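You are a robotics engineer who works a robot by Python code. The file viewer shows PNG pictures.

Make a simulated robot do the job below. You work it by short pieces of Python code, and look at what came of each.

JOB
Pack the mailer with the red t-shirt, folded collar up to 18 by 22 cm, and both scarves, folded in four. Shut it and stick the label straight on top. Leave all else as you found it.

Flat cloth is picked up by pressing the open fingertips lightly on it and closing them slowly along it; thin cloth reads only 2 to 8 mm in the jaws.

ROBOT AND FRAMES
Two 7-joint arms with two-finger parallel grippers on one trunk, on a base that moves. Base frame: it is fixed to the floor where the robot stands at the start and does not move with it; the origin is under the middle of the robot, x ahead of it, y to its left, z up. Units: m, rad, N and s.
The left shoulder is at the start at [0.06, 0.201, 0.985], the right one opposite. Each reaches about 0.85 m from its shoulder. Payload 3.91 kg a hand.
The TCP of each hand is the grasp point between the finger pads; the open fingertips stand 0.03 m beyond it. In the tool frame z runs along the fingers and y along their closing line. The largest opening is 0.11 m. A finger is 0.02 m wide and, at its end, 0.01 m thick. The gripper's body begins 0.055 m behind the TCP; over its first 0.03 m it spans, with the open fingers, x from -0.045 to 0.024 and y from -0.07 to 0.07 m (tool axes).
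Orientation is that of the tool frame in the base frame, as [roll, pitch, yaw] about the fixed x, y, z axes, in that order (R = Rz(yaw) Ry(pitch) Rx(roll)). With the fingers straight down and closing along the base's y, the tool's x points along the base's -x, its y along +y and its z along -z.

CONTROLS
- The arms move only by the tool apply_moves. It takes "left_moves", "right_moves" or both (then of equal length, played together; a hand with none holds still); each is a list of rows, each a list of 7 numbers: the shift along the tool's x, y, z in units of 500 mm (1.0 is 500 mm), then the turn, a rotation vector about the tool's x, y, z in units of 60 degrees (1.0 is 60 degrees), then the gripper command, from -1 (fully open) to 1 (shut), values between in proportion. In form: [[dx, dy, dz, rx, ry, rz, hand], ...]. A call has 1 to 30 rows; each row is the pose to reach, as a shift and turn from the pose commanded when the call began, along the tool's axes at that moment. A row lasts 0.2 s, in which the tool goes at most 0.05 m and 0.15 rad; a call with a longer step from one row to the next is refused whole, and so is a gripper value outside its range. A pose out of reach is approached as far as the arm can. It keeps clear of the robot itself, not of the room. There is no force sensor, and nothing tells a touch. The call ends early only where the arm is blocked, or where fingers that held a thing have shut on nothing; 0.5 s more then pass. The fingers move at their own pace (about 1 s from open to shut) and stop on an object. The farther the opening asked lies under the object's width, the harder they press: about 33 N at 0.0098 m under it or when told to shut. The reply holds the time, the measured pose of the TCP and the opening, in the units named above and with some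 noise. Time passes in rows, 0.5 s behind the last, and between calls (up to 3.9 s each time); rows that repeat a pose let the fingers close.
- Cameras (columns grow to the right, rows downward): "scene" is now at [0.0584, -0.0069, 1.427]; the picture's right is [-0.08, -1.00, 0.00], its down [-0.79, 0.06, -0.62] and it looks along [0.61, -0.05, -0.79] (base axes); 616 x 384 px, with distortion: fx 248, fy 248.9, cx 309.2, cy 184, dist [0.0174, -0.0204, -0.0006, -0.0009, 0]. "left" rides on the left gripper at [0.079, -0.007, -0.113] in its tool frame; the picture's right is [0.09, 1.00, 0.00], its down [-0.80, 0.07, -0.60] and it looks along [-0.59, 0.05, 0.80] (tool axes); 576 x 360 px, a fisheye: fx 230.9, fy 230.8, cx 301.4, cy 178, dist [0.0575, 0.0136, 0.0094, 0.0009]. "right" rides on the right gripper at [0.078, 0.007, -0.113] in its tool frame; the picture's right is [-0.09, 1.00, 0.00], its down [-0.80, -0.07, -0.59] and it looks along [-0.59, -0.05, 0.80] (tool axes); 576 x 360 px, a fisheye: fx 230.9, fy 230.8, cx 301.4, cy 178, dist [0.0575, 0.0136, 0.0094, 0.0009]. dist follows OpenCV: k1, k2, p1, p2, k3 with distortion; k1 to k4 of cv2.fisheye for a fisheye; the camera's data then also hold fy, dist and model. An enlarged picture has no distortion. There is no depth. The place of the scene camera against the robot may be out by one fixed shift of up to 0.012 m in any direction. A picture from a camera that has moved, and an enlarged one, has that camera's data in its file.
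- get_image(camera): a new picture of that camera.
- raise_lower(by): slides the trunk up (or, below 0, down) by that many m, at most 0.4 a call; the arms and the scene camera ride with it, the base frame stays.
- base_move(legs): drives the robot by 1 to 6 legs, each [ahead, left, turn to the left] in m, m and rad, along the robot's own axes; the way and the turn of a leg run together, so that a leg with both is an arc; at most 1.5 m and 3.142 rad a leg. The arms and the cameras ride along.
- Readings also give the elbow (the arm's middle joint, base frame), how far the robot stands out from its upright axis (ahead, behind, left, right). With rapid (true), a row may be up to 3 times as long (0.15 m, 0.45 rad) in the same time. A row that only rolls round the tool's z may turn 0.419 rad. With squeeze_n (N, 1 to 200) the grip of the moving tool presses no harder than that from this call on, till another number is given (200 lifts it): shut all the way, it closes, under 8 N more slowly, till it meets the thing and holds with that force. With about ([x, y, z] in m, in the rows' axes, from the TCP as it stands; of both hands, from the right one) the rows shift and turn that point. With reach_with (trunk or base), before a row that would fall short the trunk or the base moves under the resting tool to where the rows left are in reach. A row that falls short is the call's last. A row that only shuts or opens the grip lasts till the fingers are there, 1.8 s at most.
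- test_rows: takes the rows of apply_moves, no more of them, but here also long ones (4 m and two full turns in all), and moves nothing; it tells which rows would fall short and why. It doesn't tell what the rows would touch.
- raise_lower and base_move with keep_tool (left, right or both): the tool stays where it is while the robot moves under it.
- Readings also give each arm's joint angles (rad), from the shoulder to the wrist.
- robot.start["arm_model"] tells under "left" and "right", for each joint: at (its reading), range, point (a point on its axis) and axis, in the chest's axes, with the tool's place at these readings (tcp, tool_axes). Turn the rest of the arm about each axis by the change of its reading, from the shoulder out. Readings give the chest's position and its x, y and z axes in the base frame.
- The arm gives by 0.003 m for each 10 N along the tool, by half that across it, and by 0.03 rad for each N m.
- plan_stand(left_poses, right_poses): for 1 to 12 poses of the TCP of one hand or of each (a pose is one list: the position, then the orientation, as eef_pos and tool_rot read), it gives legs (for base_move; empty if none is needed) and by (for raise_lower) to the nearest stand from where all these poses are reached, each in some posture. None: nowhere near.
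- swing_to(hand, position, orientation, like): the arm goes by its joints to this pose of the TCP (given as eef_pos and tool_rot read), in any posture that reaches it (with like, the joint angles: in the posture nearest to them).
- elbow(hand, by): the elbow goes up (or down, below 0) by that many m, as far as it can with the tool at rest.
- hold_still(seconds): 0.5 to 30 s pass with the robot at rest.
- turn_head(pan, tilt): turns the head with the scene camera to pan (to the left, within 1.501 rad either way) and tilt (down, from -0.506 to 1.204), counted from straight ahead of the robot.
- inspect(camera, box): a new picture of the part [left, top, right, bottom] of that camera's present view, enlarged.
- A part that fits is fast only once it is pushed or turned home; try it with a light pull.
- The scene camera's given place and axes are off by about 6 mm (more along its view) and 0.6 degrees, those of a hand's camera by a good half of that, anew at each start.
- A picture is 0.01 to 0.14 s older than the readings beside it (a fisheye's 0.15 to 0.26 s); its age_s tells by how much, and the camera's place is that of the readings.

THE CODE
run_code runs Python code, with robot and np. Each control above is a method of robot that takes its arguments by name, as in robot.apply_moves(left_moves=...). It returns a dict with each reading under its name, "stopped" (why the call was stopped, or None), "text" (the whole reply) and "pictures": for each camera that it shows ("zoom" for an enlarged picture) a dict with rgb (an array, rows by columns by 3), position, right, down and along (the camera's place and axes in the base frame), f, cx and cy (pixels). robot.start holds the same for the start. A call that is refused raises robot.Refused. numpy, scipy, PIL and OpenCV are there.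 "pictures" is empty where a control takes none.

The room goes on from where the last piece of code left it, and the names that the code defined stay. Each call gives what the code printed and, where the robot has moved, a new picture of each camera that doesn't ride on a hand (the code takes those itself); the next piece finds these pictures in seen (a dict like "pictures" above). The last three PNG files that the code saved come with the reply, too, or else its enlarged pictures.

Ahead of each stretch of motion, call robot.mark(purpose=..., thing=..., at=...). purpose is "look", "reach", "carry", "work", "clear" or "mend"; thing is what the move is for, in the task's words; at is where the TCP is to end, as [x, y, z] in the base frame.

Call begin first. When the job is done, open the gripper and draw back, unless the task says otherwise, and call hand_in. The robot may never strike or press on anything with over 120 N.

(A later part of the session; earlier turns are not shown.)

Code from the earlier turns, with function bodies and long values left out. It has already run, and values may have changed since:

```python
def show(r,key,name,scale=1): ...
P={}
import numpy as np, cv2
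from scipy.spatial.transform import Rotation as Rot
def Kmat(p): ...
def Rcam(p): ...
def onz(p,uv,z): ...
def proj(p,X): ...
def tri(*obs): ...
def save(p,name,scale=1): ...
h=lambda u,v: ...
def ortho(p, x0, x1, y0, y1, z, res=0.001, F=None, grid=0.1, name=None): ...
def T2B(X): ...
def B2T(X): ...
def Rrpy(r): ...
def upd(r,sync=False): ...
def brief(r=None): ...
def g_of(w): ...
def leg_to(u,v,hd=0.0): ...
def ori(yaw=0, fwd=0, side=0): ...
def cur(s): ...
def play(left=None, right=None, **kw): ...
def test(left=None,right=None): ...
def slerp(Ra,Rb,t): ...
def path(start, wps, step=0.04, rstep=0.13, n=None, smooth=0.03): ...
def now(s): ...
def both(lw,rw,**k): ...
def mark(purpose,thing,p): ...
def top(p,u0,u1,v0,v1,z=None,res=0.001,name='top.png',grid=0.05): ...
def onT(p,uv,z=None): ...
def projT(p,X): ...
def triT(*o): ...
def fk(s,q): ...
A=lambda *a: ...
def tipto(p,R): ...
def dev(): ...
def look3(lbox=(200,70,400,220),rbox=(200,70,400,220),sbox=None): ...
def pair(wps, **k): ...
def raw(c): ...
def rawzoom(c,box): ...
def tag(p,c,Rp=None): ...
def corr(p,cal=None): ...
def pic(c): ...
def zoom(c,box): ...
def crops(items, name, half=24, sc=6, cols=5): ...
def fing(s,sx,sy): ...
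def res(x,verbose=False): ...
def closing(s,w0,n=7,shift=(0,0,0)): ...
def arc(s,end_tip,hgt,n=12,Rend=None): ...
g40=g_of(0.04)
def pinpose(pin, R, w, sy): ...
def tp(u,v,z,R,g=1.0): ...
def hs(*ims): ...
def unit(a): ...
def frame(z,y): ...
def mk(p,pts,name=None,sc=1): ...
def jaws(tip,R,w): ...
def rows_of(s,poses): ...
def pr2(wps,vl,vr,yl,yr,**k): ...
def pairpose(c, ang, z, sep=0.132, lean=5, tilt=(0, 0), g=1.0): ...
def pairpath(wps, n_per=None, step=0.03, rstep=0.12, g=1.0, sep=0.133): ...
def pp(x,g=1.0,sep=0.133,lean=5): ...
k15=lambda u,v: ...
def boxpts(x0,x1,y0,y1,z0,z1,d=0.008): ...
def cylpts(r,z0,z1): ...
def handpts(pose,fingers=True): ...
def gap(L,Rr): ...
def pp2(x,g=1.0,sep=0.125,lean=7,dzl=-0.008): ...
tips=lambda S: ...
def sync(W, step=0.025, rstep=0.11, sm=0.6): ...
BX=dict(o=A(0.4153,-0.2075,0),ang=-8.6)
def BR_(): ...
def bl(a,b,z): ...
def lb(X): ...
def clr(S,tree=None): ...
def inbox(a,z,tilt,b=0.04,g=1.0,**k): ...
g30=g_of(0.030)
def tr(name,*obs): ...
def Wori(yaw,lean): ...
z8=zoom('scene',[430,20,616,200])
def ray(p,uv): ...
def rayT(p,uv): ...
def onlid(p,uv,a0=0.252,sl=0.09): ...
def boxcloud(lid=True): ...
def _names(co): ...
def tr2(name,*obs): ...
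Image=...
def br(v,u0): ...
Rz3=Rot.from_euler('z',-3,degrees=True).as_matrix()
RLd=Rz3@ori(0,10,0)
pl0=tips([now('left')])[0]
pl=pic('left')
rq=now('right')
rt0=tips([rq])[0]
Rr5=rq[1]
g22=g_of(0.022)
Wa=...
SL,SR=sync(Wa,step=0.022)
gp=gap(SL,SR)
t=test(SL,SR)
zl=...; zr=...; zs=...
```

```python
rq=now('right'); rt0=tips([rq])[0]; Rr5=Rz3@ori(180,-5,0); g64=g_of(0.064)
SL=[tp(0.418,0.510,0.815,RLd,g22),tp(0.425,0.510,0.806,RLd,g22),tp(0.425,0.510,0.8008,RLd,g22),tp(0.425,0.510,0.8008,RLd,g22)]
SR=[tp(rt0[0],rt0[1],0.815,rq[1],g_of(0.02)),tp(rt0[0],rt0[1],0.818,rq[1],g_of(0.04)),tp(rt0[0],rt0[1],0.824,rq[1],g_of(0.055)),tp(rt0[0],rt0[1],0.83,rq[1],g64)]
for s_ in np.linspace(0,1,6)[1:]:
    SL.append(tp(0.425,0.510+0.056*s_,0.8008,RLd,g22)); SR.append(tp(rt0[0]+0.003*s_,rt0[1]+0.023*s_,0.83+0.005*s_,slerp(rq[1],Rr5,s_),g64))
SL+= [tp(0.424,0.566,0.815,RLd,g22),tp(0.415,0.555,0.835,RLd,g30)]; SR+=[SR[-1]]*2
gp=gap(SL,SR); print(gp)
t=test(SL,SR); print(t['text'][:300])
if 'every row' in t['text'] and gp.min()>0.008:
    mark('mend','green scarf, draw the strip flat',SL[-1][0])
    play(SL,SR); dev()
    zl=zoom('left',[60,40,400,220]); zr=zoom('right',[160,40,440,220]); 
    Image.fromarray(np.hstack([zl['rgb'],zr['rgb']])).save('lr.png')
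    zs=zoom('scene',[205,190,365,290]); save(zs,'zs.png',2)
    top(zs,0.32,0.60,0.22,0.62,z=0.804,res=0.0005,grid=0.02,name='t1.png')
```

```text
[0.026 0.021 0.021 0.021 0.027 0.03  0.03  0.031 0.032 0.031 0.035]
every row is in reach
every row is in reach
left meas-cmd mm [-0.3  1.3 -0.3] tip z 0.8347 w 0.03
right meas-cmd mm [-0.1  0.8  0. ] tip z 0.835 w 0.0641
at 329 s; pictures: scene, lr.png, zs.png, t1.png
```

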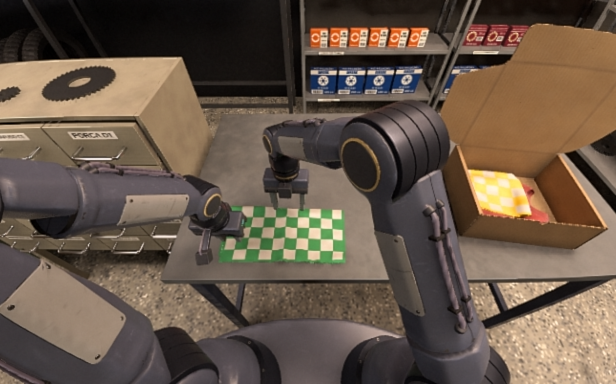

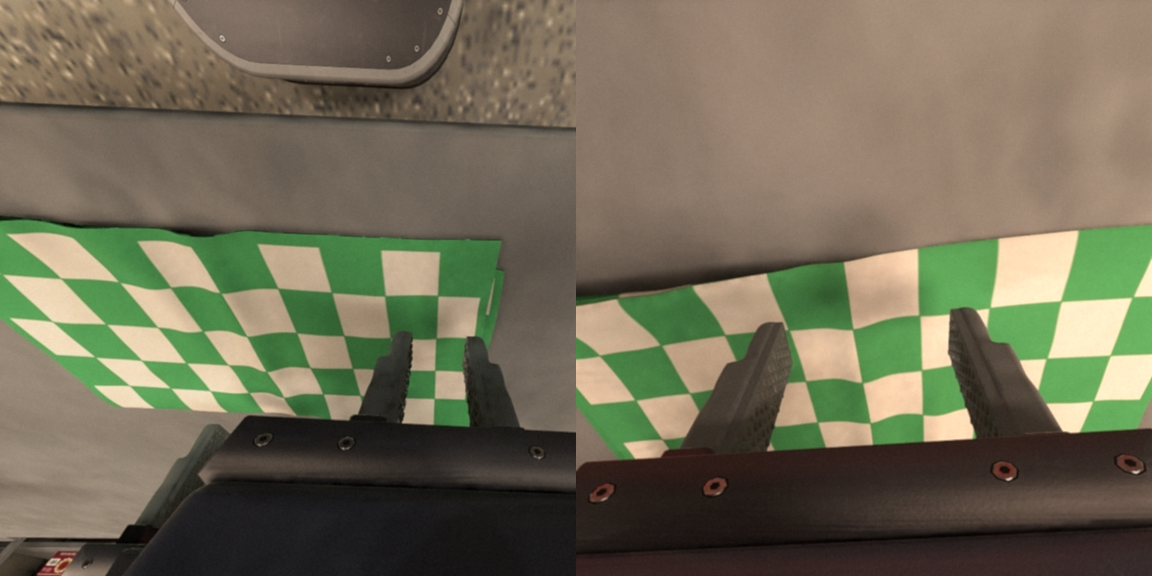

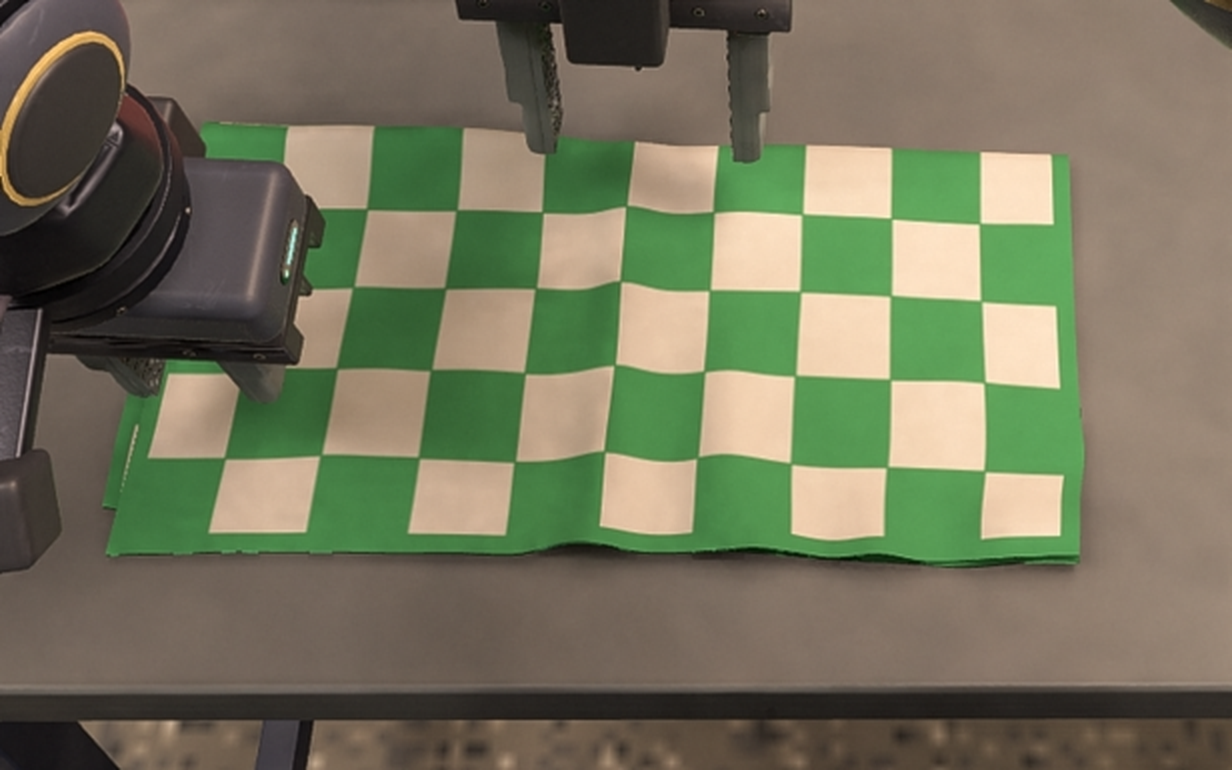

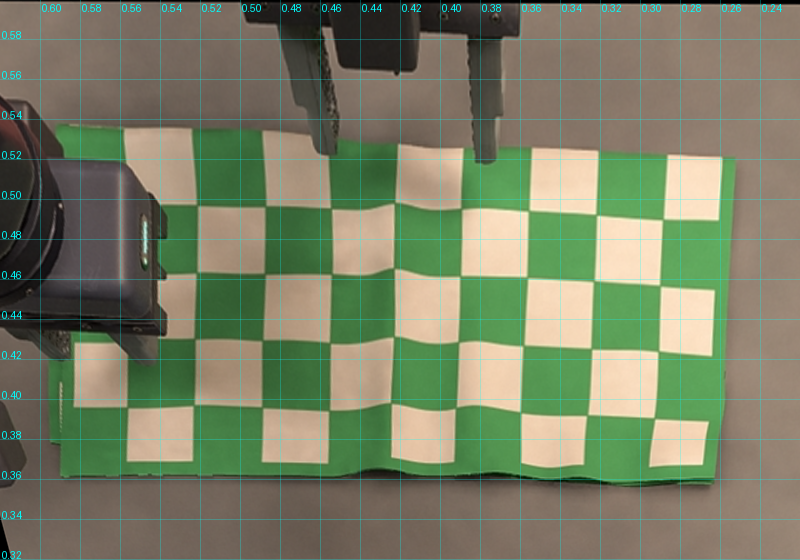

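```python
g70=g_of(0.07)
C0=[0.4475,0.4232,0.7999,-2,0]; SEP2=0.119
l1,r1=pp([C0[0],C0[1],0.828,-2,0],g70,SEP2,7); l2,r2=pp(C0,g70,SEP2,7); l15,r15=pp([C0[0],C0[1],0.81,-2,0],g70,SEP2,7)
Wp=[(tp(0.392,0.47,0.84,l1[1],g_of(0.06)),r1),(l1,r1),(l15,r15)]
SL,SR=sync(Wp,step=0.028,rstep=0.14); SL+=[l2,l2]; SR+=[r2,r2]
gp=gap(SL,SR); print(gp)
for w_ in(0.062,0.054,0.046,0.038,0.030,0.023):
    l_,r_=pp([C0[0],C0[1],C0[2]+(0.07-w_)*0.012,-2,0],g_of(w_),SEP2,7); SL+=[l_]; SR+=[r_]
t=test(SL,SR); print(len(SL),t['text'][:300])
if 'every row' in t['text'] and gp.min()>0.008:
    mark('reach','green scarf, middle of the folded strip',r2[0])
    play(SL,SR); dev()
    zl=zoom('left',[200,70,400,210]); zr=zoom('right',[200,70,400,210]); 
    Image.fromarray(np.hstack([zl['rgb'],zr['rgb']])).save('lr.png')
    zs=zoom('scene',[205,190,365,290]); save(zs,'zs.png',1.5)
```

```text
[0.029 0.029 0.021 0.023 0.024 0.024 0.024 0.024]
every row is in reach
14 every row is in reach
left meas-cmd mm [ 0.2 -0.4  3.1] tip z 0.8035 w 0.0238
right meas-cmd mm [-0.1 -0.1  2.6] tip z 0.803 w 0.0207
at 340 s; pictures: scene, lr.png, zs.png
```

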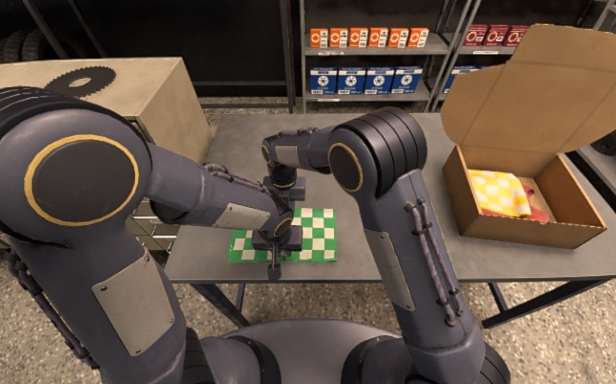

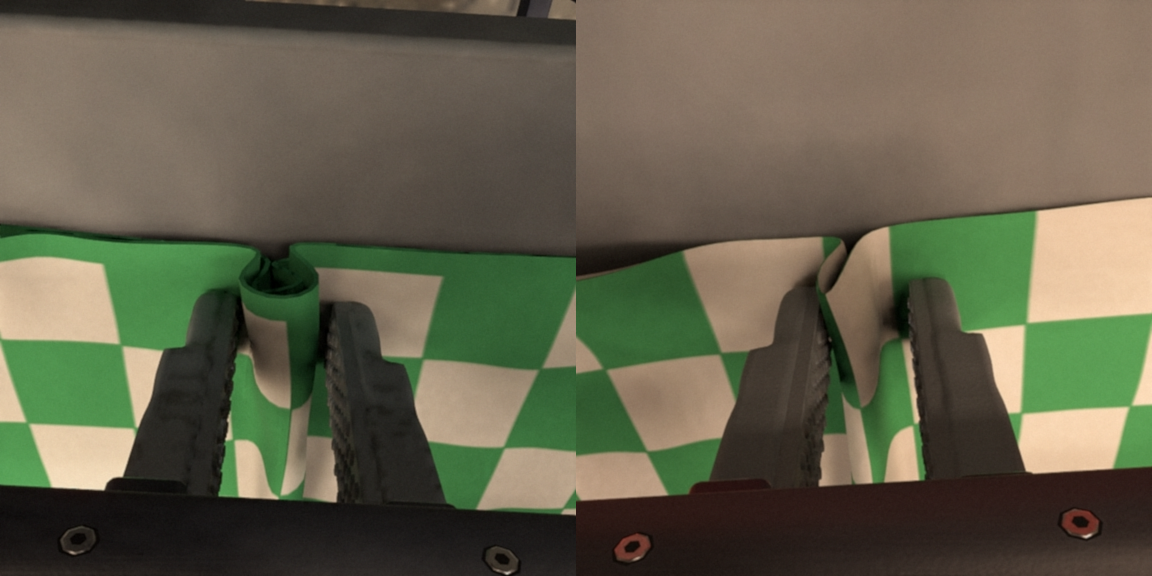

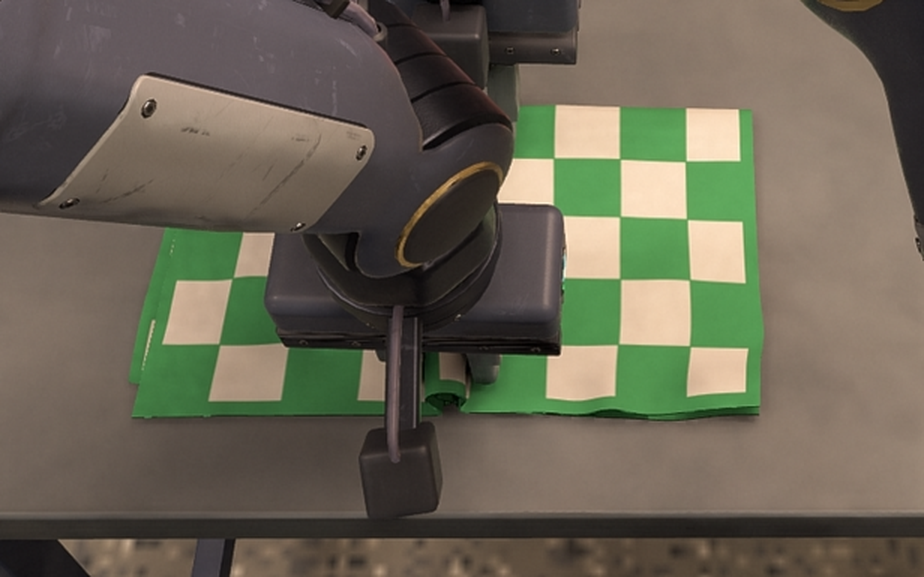

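```python
seq=[(0.803,g_of(0.018)),(0.8045,g_of(0.012)),(0.8047,1.0),(0.8047,1.0),(0.8047,1.0)]
SL=[];SR=[]
for z_,g_ in seq:
    l_,r_=pp([C0[0],C0[1],z_,-2,0],g_,SEP2,7); SL+=[l_]; SR+=[r_]
mark('work','green scarf, second fold',SR[-1][0])
play(SL,SR); dev()
zl=zoom('left',[220,80,380,200]); zr=zoom('right',[220,80,380,200]); 
Image.fromarray(np.hstack([zl['rgb'],zr['rgb']])).save('lr.png')
```

```text
left meas-cmd mm [0.1 1.1 0.5] tip z 0.8052 w 0.0053
right meas-cmd mm [-0.8 -0.1 -0.3] tip z 0.8044 w 0.0042
at 346 s; pictures: scene, lr.png
```

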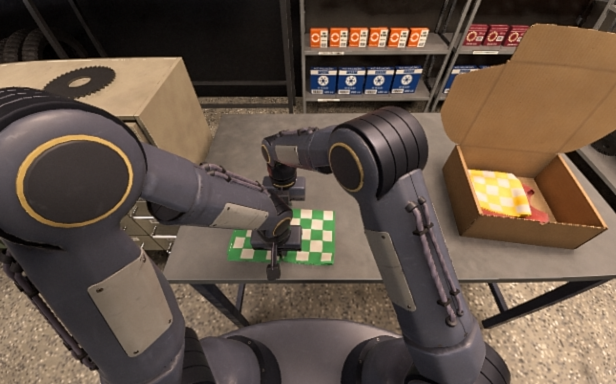

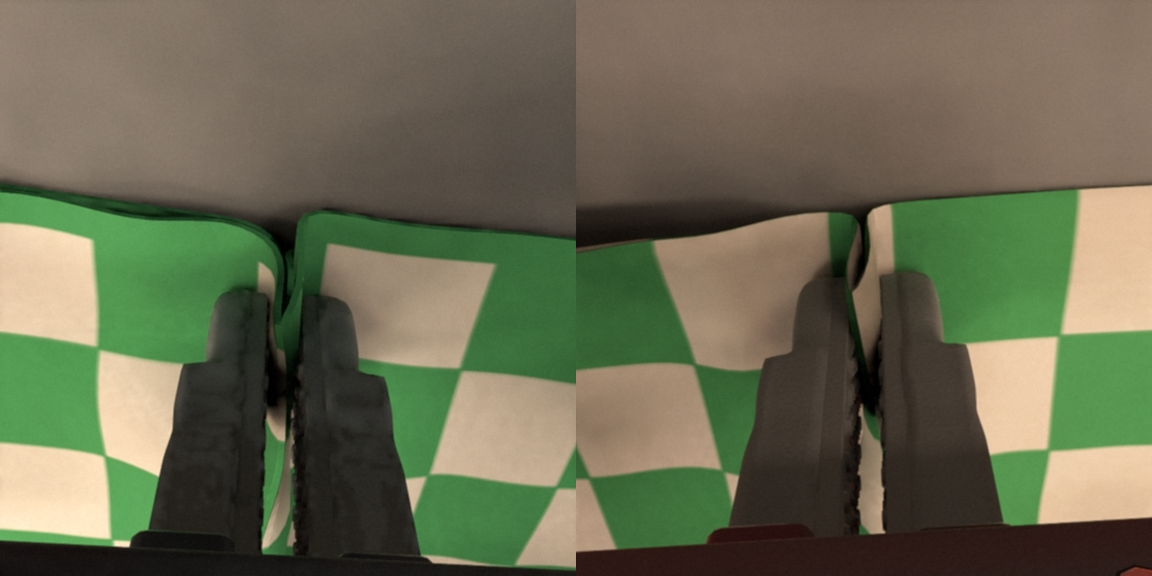

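```python
def PP(cu,cv,z,ang,tilt=0,g=1.0): return pp([cu,cv,z,ang,tilt],g,0.116,8)
Wp=[pp([C0[0],C0[1],0.82,-2,0],1.0,0.117,7.3),PP(C0[0],C0[1],0.87,-2),PP(C0[0],C0[1],0.95,-3),PP(0.44,0.415,0.975,-10)]
SL,SR=sync(Wp,step=0.018)
gp=gap(SL,SR); print(gp)
t=test(SL,SR); print(len(SL),t['text'][:300])
if 'every row' in t['text'] and gp.min()>0.008:
    mark('work','green scarf, second fold',SR[-1][0])
    play(SL,SR); dev()
    zl=zoom('left',[200,60,400,210]); zr=zoom('right',[200,60,400,210]); 
    Image.fromarray(np.hstack([zl['rgb'],zr['rgb']])).save('lr.png')
    zs=zoom('scene',[205,170,365,290]); save(zs,'zs.png',1.5)
```

```text
[0.024 0.024 0.025 0.025 0.025 0.025 0.025 0.025 0.025 0.025]
every row is in reach
10 every row is in reach
left meas-cmd mm [-0.3  0.7  0.4] tip z 0.9754 w 0.005
right meas-cmd mm [-0.  -0.4 -0.2] tip z 0.9748 w 0.0042
at 349 s; pictures: scene, lr.png, zs.png
```

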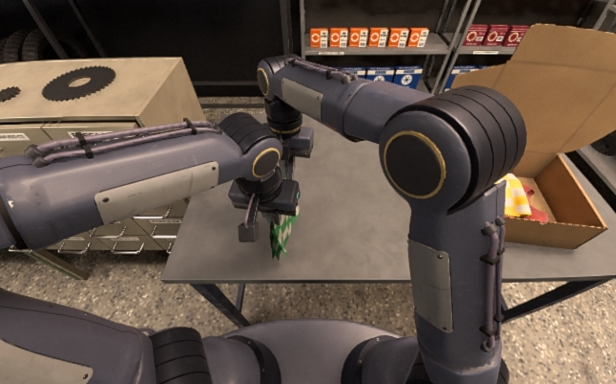

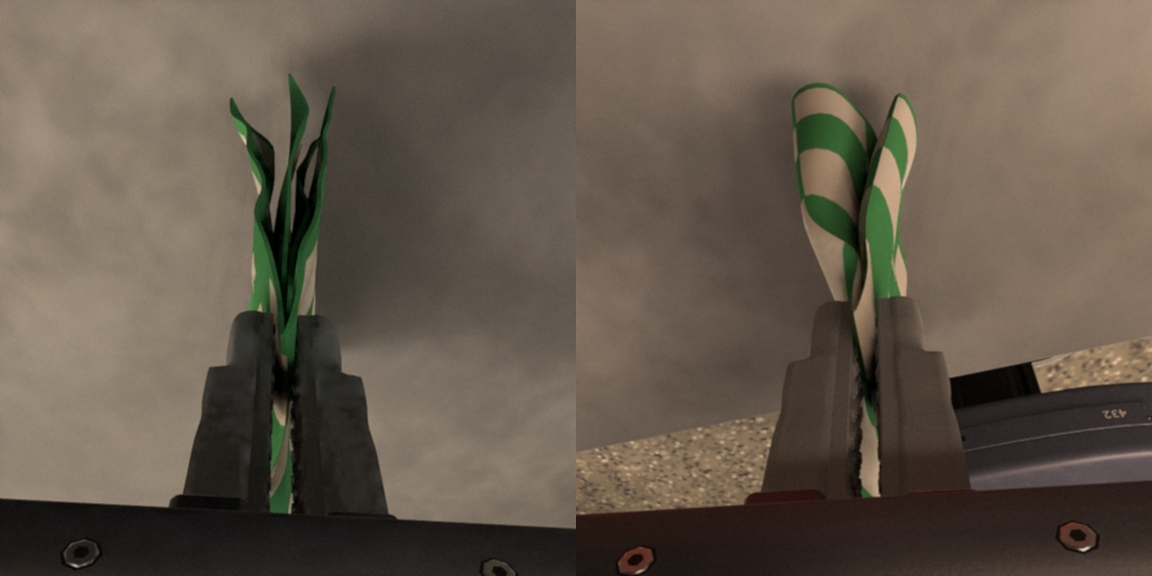

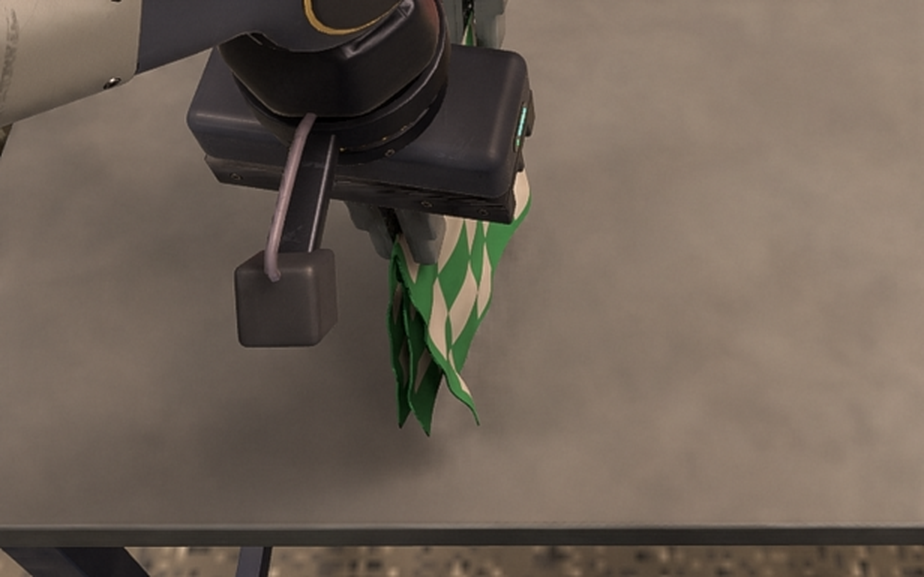

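```python
Wp=[PP(0.43,0.39,0.995,-35),PP(0.41,0.35,1.02,-68),PP(0.385,0.315,1.045,-98.5)]
SL,SR=sync(Wp,step=0.025,rstep=0.11)
gp=gap(SL,SR); print(gp)
t=test(SL,SR); print(len(SL),t['text'][:300])
if 'every row' in t['text'] and gp.min()>0.008:
    mark('carry','green scarf',bl(0.2,0.026,0.89))
    play(SL,SR); dev()
    upd(robot.base_move(legs=[leg_to(0.05,-0.14)]),True); brief(); dev()
    zs=zoom('scene',[200,90,460,290]); save(zs,'zs.png',2)
    pl=pic('left'); pr=pic('right'); save(pl,'l.png',1.5); save(pr,'r.png',1.5)
```

```text
[0.023 0.022 0.023 0.024 0.023 0.021 0.02  0.021 0.023 0.024 0.022 0.021 0.021 0.022 0.025]
every row is in reach
15 every row is in reach
left meas-cmd mm [ 0.4  0.  -0.2] tip z 1.0448 w 0.0039
right meas-cmd mm [-0.4  0.1  0.6] tip z 1.0456 w 0.0042
t 357.8 stopped None
left T [ 0.3894 -0.1212  1.0745] w 0.0039 z [-0.03 -0.14 -0.99] y [ 0.99 -0.16 -0.  ] elb [0.16 0.11 1.31] q [-0.89  0.24 -0.23  1.68 -0.1   1.39 -1.03]
right T [ 0.3688 -0.2441  1.0747] w 0.0042 z [ 0.02  0.14 -0.99] y [-0.99  0.16  0.  ] elb [ 0.11 -0.45  1.3 ] q [-1.24  0.04 -0.66  1.83 -0.17  1.39 -0.81]
base T [ 0.0482 -0.1374] head -0.01 chest z 0.9834
left meas-cmd mm [0. 0. 0.] tip z 1.0448 w 0.0039
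right meas-cmd mm [0. 0. 0.] tip z 1.045 w 0.0042
at 358 s; pictures: scene, zs.png, l.png, r.png
```

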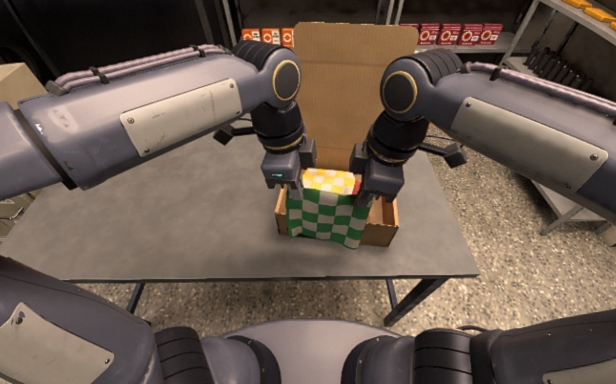

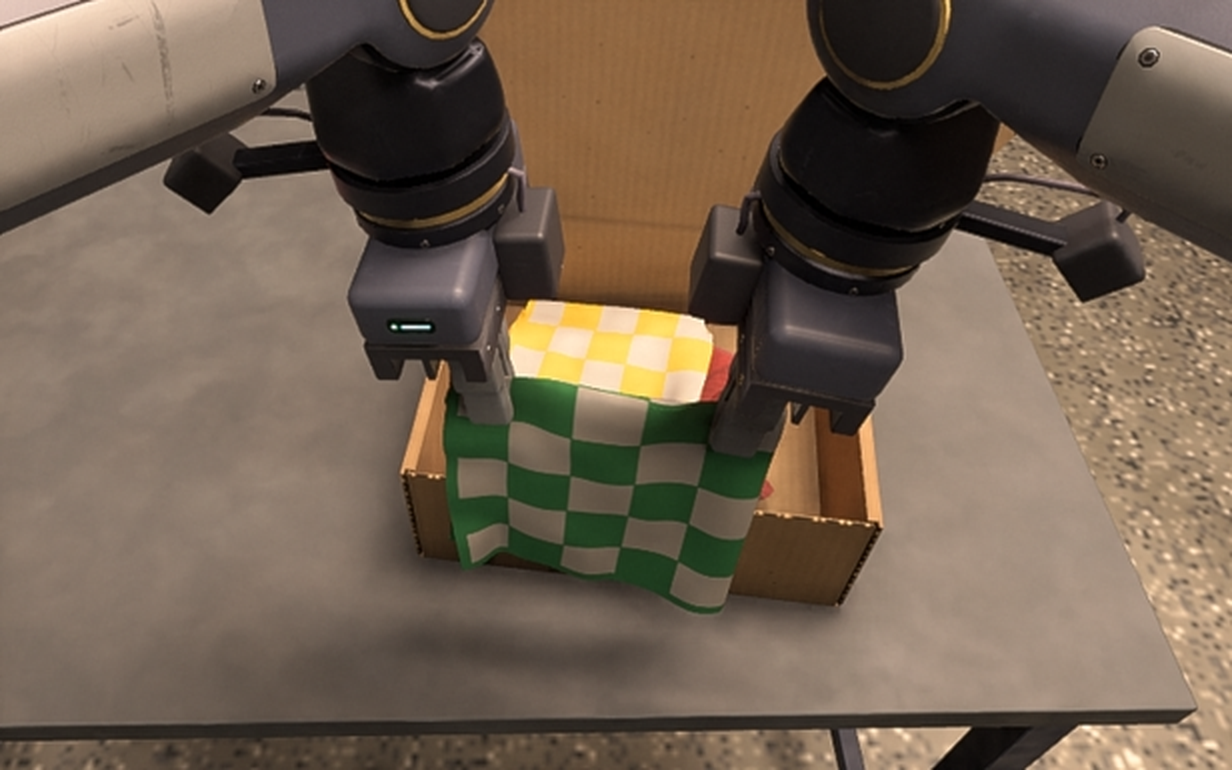

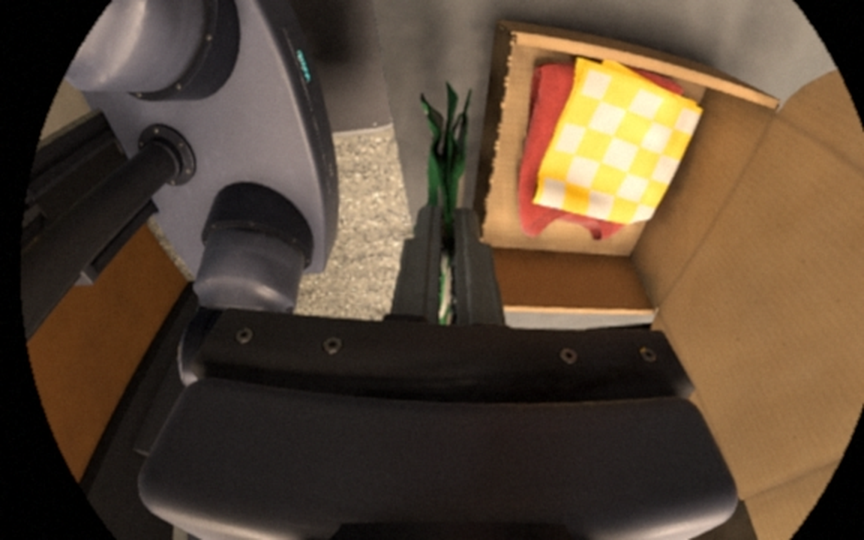

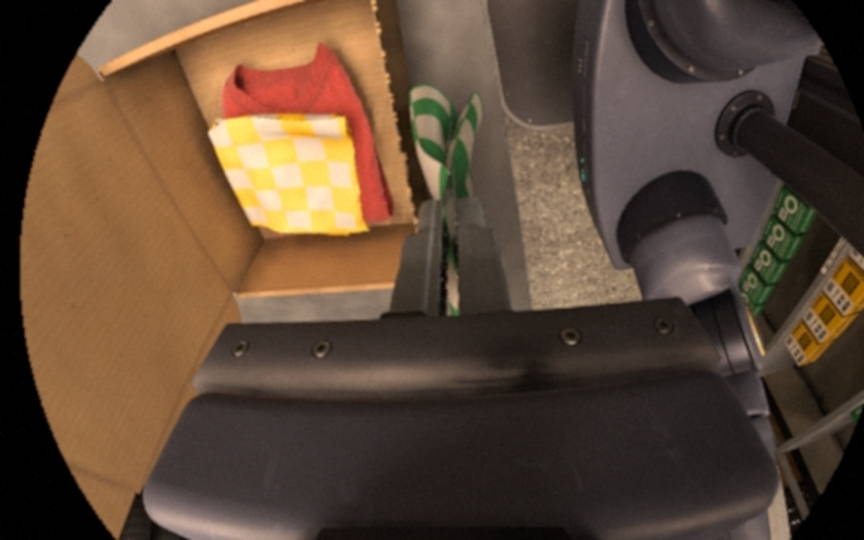

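```python
print('FL',lb(onT(zs,h(403,470),0.91)),'FR',lb(onT(zs,h(883,526),0.91)),'FRb',lb(onT(zs,h(840,605),0.80)))
for n,a,b in [('y back-right',(648,219),(212,128)),('y front-right',(536,201),(345,116))]:
    X,e=triT((pl,k15(*a)),(pr,k15(*b))); print(n,lb(X),e)
def IB(a,z,tilt,g=1.0,b=0.016):
    c_=bl(a,b,z); return pp([c_[0],c_[1],z,-90+BX['ang'],tilt],g,0.116,8)
Wp=[IB(*x) for x in [(-0.03,1.025,0),(0.03,1.005,0),(0.09,0.962,3),(0.135,0.92,9),(0.168,0.888,14),(0.182,0.868,17),(0.194,0.859,22)]]
SL,SR=sync(Wp,step=0.02)
print(clr(SL),clr(SR),gap(SL,SR))
g18=g_of(0.018)
Wr=[IB(0.198,0.859,24,g_of(0.012)),IB(0.204,0.859,26,g18),IB(0.211,0.859,28,g18),IB(0.218,0.861,31,g18),IB(0.222,0.870,32,g18),IB(0.218,0.892,30,g18),IB(0.205,0.92,26,g18),IB(0.18,0.95,20,g18),IB(0.15,0.975,13,g18)]
print(clr([w[0] for w in Wr]),clr([w[1] for w in Wr]))
t=test(SL+[w[0] for w in Wr],SR+[w[1] for w in Wr]); print(len(SL),t['text'][:300])
```

```text
FL [0.0022 0.1497 0.91  ] FR [ 0.0015 -0.15    0.91  ] FRb [ 0.0021 -0.1501  0.8   ]
y back-right [ 0.2226 -0.048   0.8334] [0.0019, 0.0019]
y front-right [ 0.0622 -0.032   0.8454] [0.0022, 0.0022]
[0.12  0.109 0.103 0.097 0.091 0.086 0.085 0.077 0.069 0.062 0.057 0.055 0.048 0.038 0.029 0.024] [0.12  0.109 0.103 0.097 0.091 0.086 0.085 0.089 0.095 0.084 0.072 0.06  0.048 0.038 0.029 0.024] [0.025 0.025 0.025 0.025 0.025 0.025 0.025 0.025 0.025 0.025 0.025 0.025 0.025 0.025 0.025 0.025]
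[0.024 0.021 0.018 0.013 0.009 0.013 0.026 0.042 0.062] [0.023 0.021 0.018 0.013 0.009 0.013 0.026 0.042 0.062]
every row is in reach
16 every row is in reach
at 358 s; pictures: scene
```

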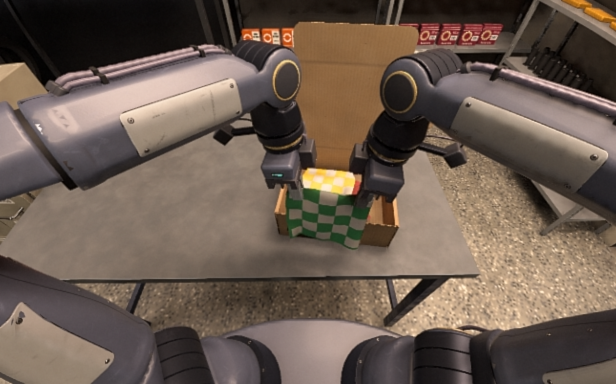

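```python
mark('carry','green scarf',SR[-1][0])
play(SL,SR); dev()
pl=pic('left'); pr=pic('right'); 
zl=zoom('left',[120,20,420,230]); zr=zoom('right',[180,20,480,230]); 
Image.fromarray(np.hstack([zl['rgb'],zr['rgb']])).save('lr.png')
zs=zoom('scene',[260,150,410,260]); save(zs,'zs.png',1.5)
```

```text
left meas-cmd mm [-0.1 -0.6  0.9] tip z 0.8599 w 0.0039
right meas-cmd mm [-0.1 -0.7  0.3] tip z 0.8593 w 0.0042
at 362 s; pictures: scene, lr.png, zs.png
```

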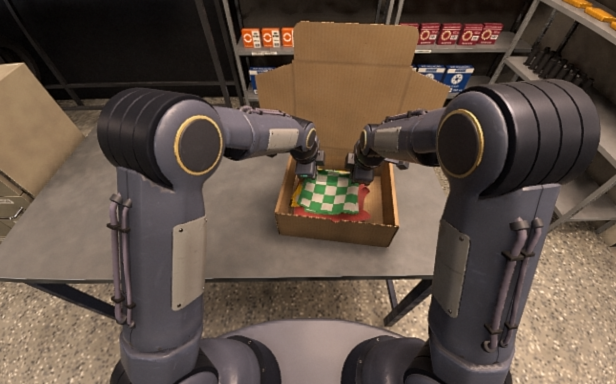

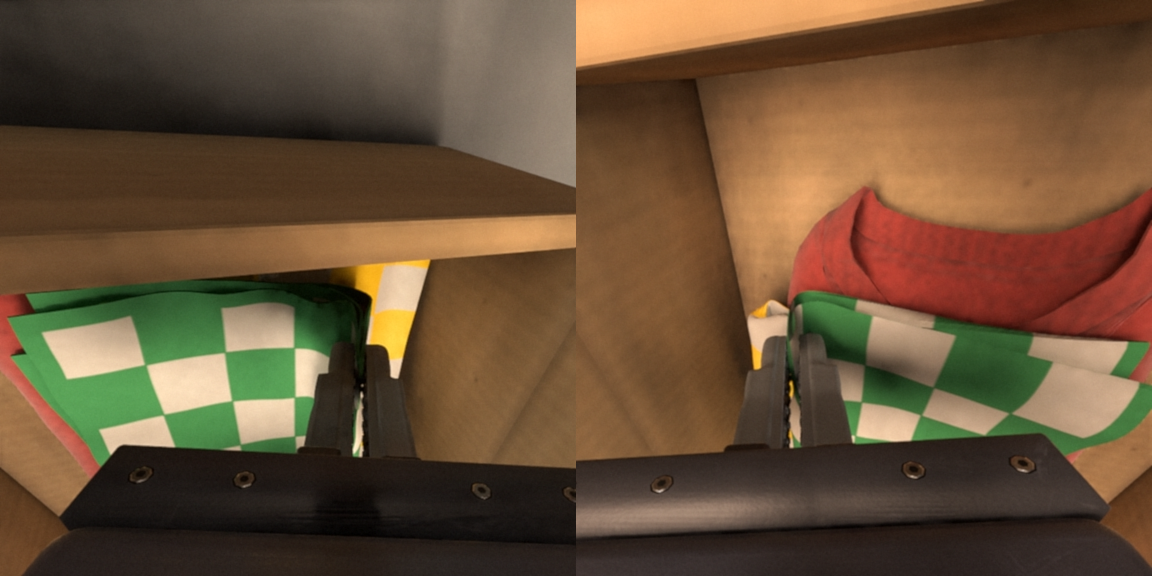

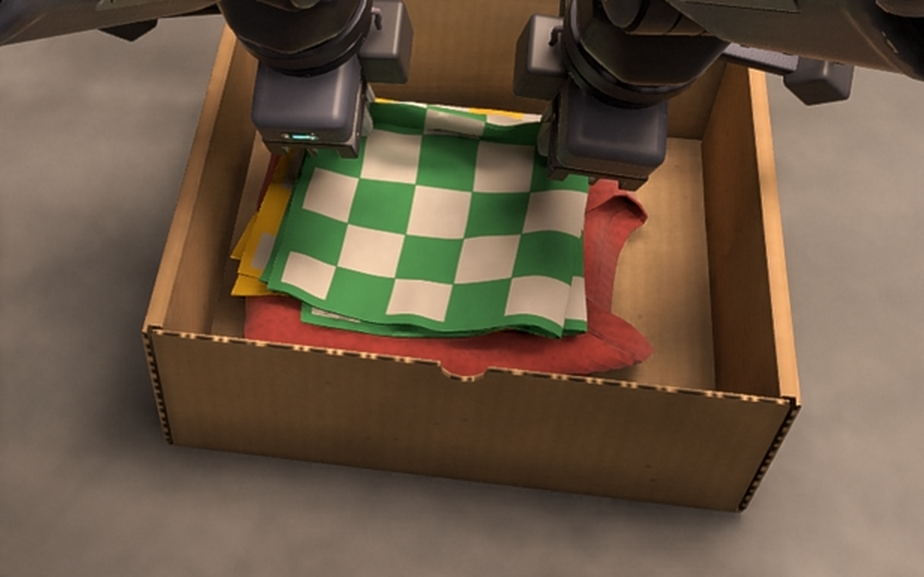

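```python
mark('clear','green scarf',Wr[-1][1][0])
play([w[0] for w in Wr],[w[1] for w in Wr]); dev()
pl=pic('left'); pr=pic('right'); 
zl=zoom('left',[180,0,480,230]); zr=zoom('right',[120,0,420,230]); 
Image.fromarray(np.hstack([zl['rgb'],zr['rgb']])).save('lr.png')
zs=zoom('scene',[260,150,410,260]); save(zs,'zs.png',1.5)
```

```text
left meas-cmd mm [ 0.3  0.3 -0.2] tip z 0.9748 w 0.0179
right meas-cmd mm [ 0.1 -0.9 -0.2] tip z 0.9748 w 0.0182
at 365 s; pictures: scene, lr.png, zs.png
```

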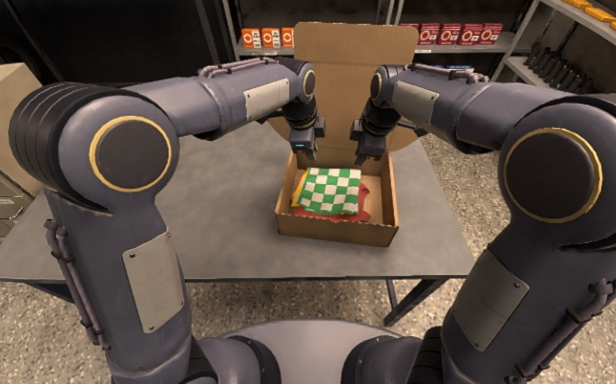

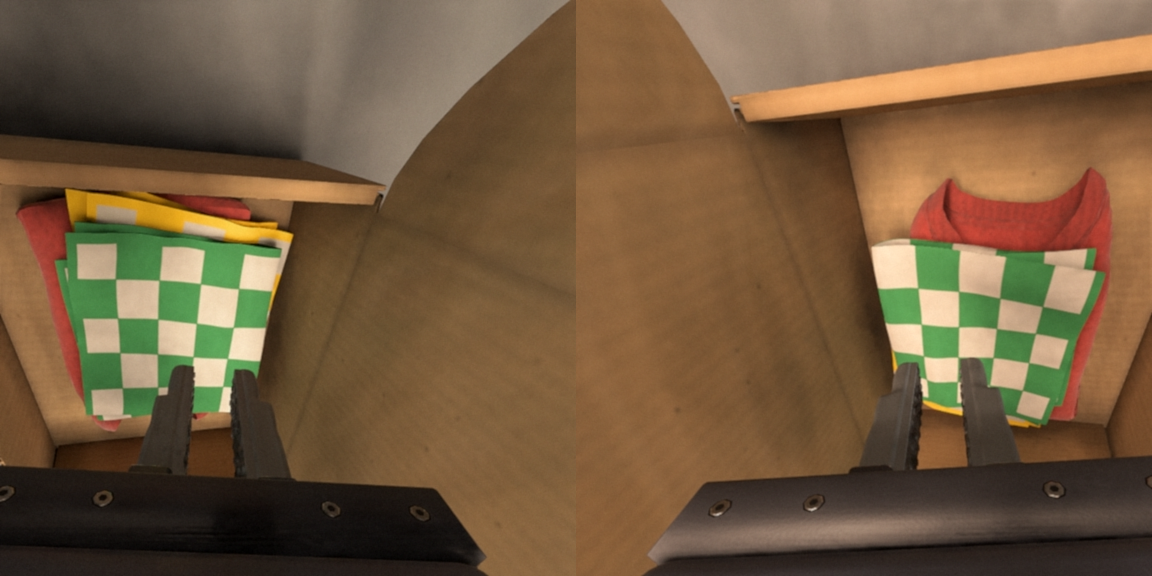

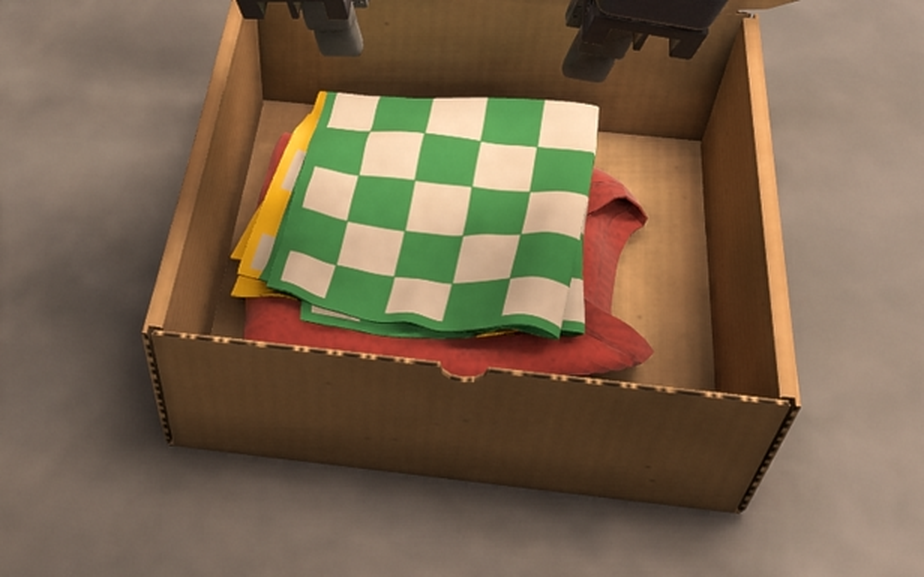

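```python
za=zoom('scene',[240,10,360,110]); zb=zoom('scene',[360,10,480,110]); save(za,'za.png',2); save(zb,'zb.png',2)
zl=zoom('left',[330,20,500,190]); zr=zoom('right',[110,20,280,190]); 
Image.fromarray(np.hstack([zl['rgb'],zr['rgb']])).save('lr.png')
print([k for k in P.keys()])
```

```text
['s0', 'l0', 'r0', 'z0', 's1', 's2', 'l2', 'r2', 'z2', 'l3', 'r3', 'z', 'l4', 'r4', 'z5', 'l5', 'r5', 'r6', 's6', 'r6z', 'r7', 'l7', 'zs8', 'zr8', 'ys', 'yl', 'yr', 'gs', 'a', 'b', 'c', 'l', 'r', 's9', 'z9', 'z10', 'l10', 'r10']
at 365 s; pictures: za.png, zb.png, lr.png
```

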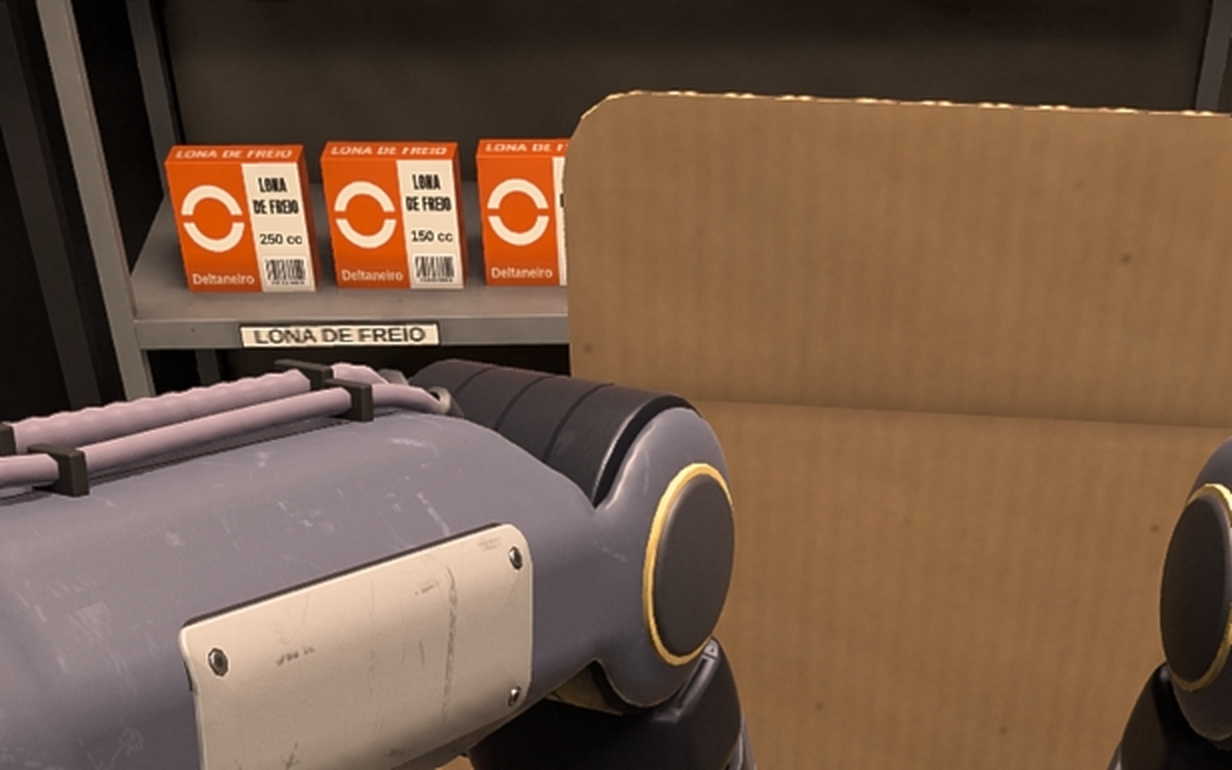

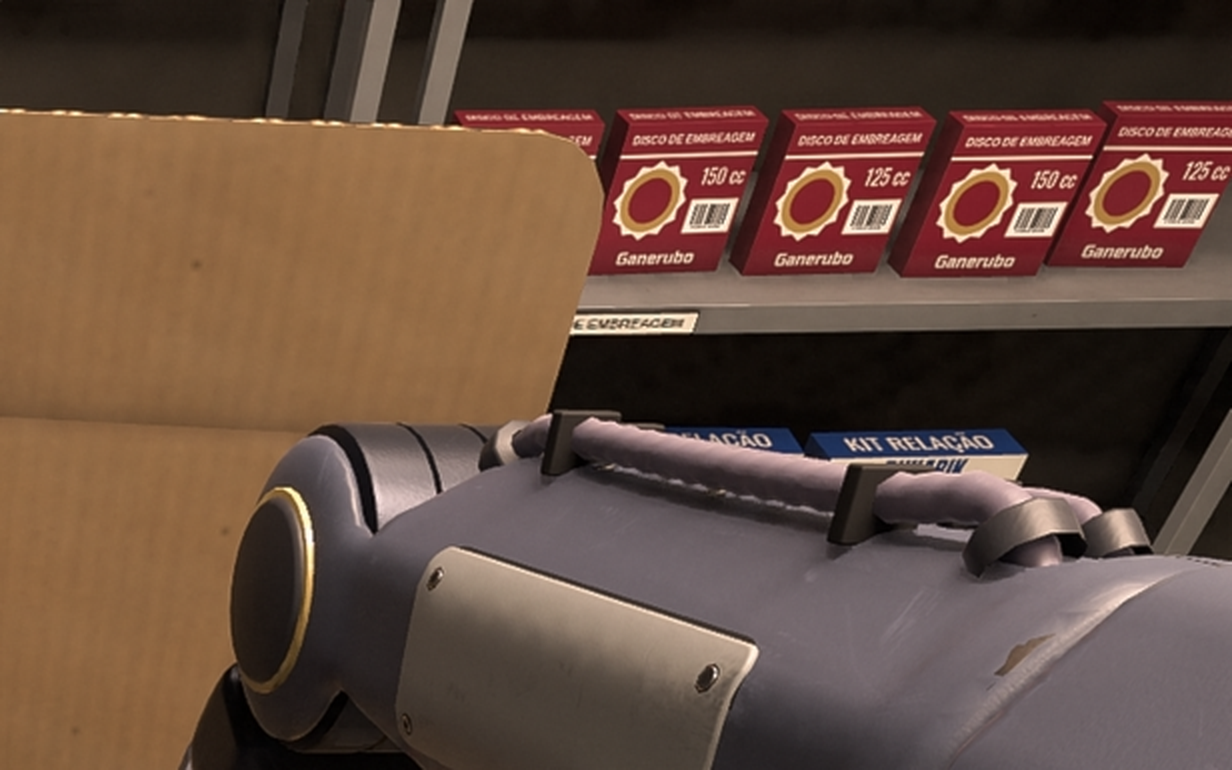

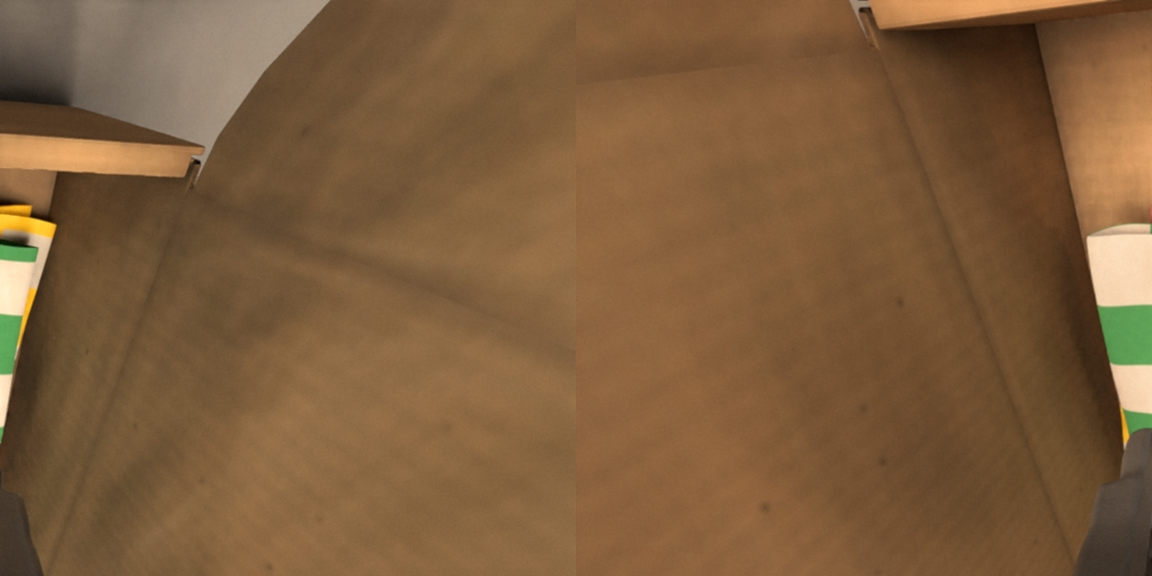

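```python
ps=pic('scene')
def tb(name,*obs):
    X,e=triT(*obs); print(name,lb(X).round(4),e); return lb(X)
tb('speck flap',(z8,h(996,174)),(za,h(1126,258)))
tb('flap top left',(z8,h(740,84)),(za,h(640,91)))
tb('L wing corner',(z8,h(373,301)),(ps,(257,73.5)))
tb('L crease end',(z8,h(597,241)),(ps,(293.5,61)))
tb('R crease end',(z8,h(1150,272)),(ps,(411,66)))
tb('hinge R',(z8,h(808,619)),(zr,(876-576,46)))
print('hinge L',lb(onT(zl,(192,190),0.912)),'wall L inner',lb(onT(zl,(186,176),0.91)),lb(onT(zl,(0,168),0.91)),'outer',lb(onT(zl,(204,146),0.91)))
print('hinge R',lb(onT(zr,(300,46),0.912)),'wall R inner',lb(onT(zr,(305,29),0.91)),lb(onT(zr,(500,9),0.91)))
print('crease L',onlid(zl,(400,276)),onlid(zl,(570,352)),'crease R',onlid(zr,(150,70)),onlid(zr,(2,86)))
print('R wing corner',onlid(ps,(452,86)),'L',onlid(ps,(257,73.5)))
for uv in[(482,437),(540,368),(700,527),(900,523),(1000,437)]: print(onlid(z8,h(*uv)))
print('R crease',onlid(z8,h(1143,288)),onlid(z8,h(830,590)))
```

```text
speck flap [ 0.2631 -0.0241  1.2063] [0.0005, 0.0005]
flap top left [0.2722 0.1129 1.2385] [0.0, 0.0]
L wing corner [0.271  0.2335 1.1182] [0.0017, 0.0017]
L crease end [0.2644 0.1363 1.1607] [0.0012, 0.0012]
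R crease end [ 0.2598 -0.1304  1.1653] [0.0003, 0.0003]
hinge R [ 0.2442 -0.1385  0.9214] [0.0015, 0.0015]
hinge L [0.255  0.1368 0.912 ] wall L inner [0.2521 0.1405 0.91  ] [0.1837 0.1399 0.91  ] outer [0.2549 0.1491 0.91  ]
hinge R [ 0.2494 -0.1389  0.912 ] wall R inner [ 0.2471 -0.1422  0.91  ] [ 0.1869 -0.1413  0.91  ]
crease L [0.26  0.136 0.995] [0.263 0.135 1.032] crease R [ 0.256 -0.138  0.959] [ 0.259 -0.139  0.99 ]
R wing corner [ 0.271 -0.239  1.12 ] L [0.271 0.233 1.12 ]
[0.263 0.131 1.035]
[0.268 0.121 1.083]
[ 0.258 -0.034  0.982]
[ 0.26  -0.145  0.998]
[ 0.266 -0.152  1.061]
R crease [ 0.274 -0.15   1.15 ] [ 0.255 -0.142  0.942]
at 365 s; pictures: none, as the robot has not moved
```

```python
HG=A(0.250,0,0.913); BC=0.137; WD=0.097
def lidax(phi):
    f=np.radians(phi); return A(-np.cos(f),0,np.sin(f)),A(-np.sin(f),0,-np.cos(f))
def bpose(tip,z,x,g):
    # tip, finger direction z and camera side x in box axes -> pose in table frame
    z=unit(np.array(z,float)); x=np.array(x,float); x=unit(x-z*(x@z)); Rb=BR_()@np.c_[x,np.cross(z,x),z]
    return (tipto(bl(*tip),Rb),Rb,g)
def wingpose(s,psi,psh,w,phi=93,r=0.137,ell=0.04,pit=30,out=0.0,back=0.0):
    rh,nh=lidax(phi); oh=A(0,s,0); a_=np.radians(psi); b_=np.radians(psh); p_=np.radians(pit)
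    wv=oh*np.cos(a_)+nh*np.sin(a_); mv=oh*np.sin(a_)-nh*np.cos(a_)
    ev=oh*np.cos(b_)+nh*np.sin(b_); mh=oh*np.sin(b_)-nh*np.cos(b_)
    F=(WD*wv-ell*ev if psi<=psh else (WD-ell)*wv)+0.0015*mv
    tip=HG+oh*BC+r*rh+F-w/2*mh+0.01*np.sin(p_)*ev+out*oh+back*ev
    return bpose(tip,-ev*np.cos(p_)-rh*np.sin(p_),ev*np.sin(p_)-rh*np.cos(p_),g_of(w))
def both_w(*a,**k): return (wingpose(1,*a,**k),wingpose(-1,*a,**k))
pre=both_w(-4,28,0.06,out=0.06)
cl,cr=now('left'),now('right')
W1=[(tp(*bl(0.135,0.13,1.015),slerp(cl[1],pre[0][1],0.3),g30),tp(*bl(0.135,-0.11,1.015),slerp(cr[1],pre[1][1],0.3),g30)),
    (tp(*bl(0.18,0.225,1.045),slerp(cl[1],pre[0][1],0.75),g_of(0.06)),tp(*bl(0.18,-0.22,1.045),slerp(cr[1],pre[1][1],0.75),g_of(0.06))),
    (tp(*bl(0.225,0.262,1.05),pre[0][1],g_of(0.06)),tp(*bl(0.225,-0.262,1.05),pre[1][1],g_of(0.06))),both_w(-4,28,0.06,out=0.075)]
SL,SR=sync(W1,step=0.03,rstep=0.12)
print(len(SL),clr(SL),clr(SR)); print(lb(tips(SL)).round(3)[-4:])
W2=[both_w(-4,28,0.06,out=0.005),both_w(-3,28,0.029)]+[both_w(x,x+30,0.028) for x in(10,30,50)]+[both_w(65,80,0.036),both_w(80,80,0.044),both_w(100,80,0.045),both_w(120,80,0.045)]
t=test(SL+[w[0] for w in W2],SR+[w[1] for w in W2]); print(t['text'][:500])
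print(gap([w[0] for w in W2],[w[1] for w in W2]))
```

```text
11 [0.069 0.074 0.077 0.071 0.059 0.049 0.044 0.027 0.018 0.027 0.022] [0.069 0.075 0.078 0.072 0.061 0.049 0.044 0.027 0.018 0.028 0.022]
[[0.187 0.23  1.045]
 [0.207 0.247 1.048]
 [0.229 0.26  1.05 ]
 [0.255 0.264 1.05 ]]
every row is in reach
every row is in reach
[0.341 0.36  0.355 0.314 0.241 0.191 0.135 0.094 0.057]
at 365 s; pictures: scene
```

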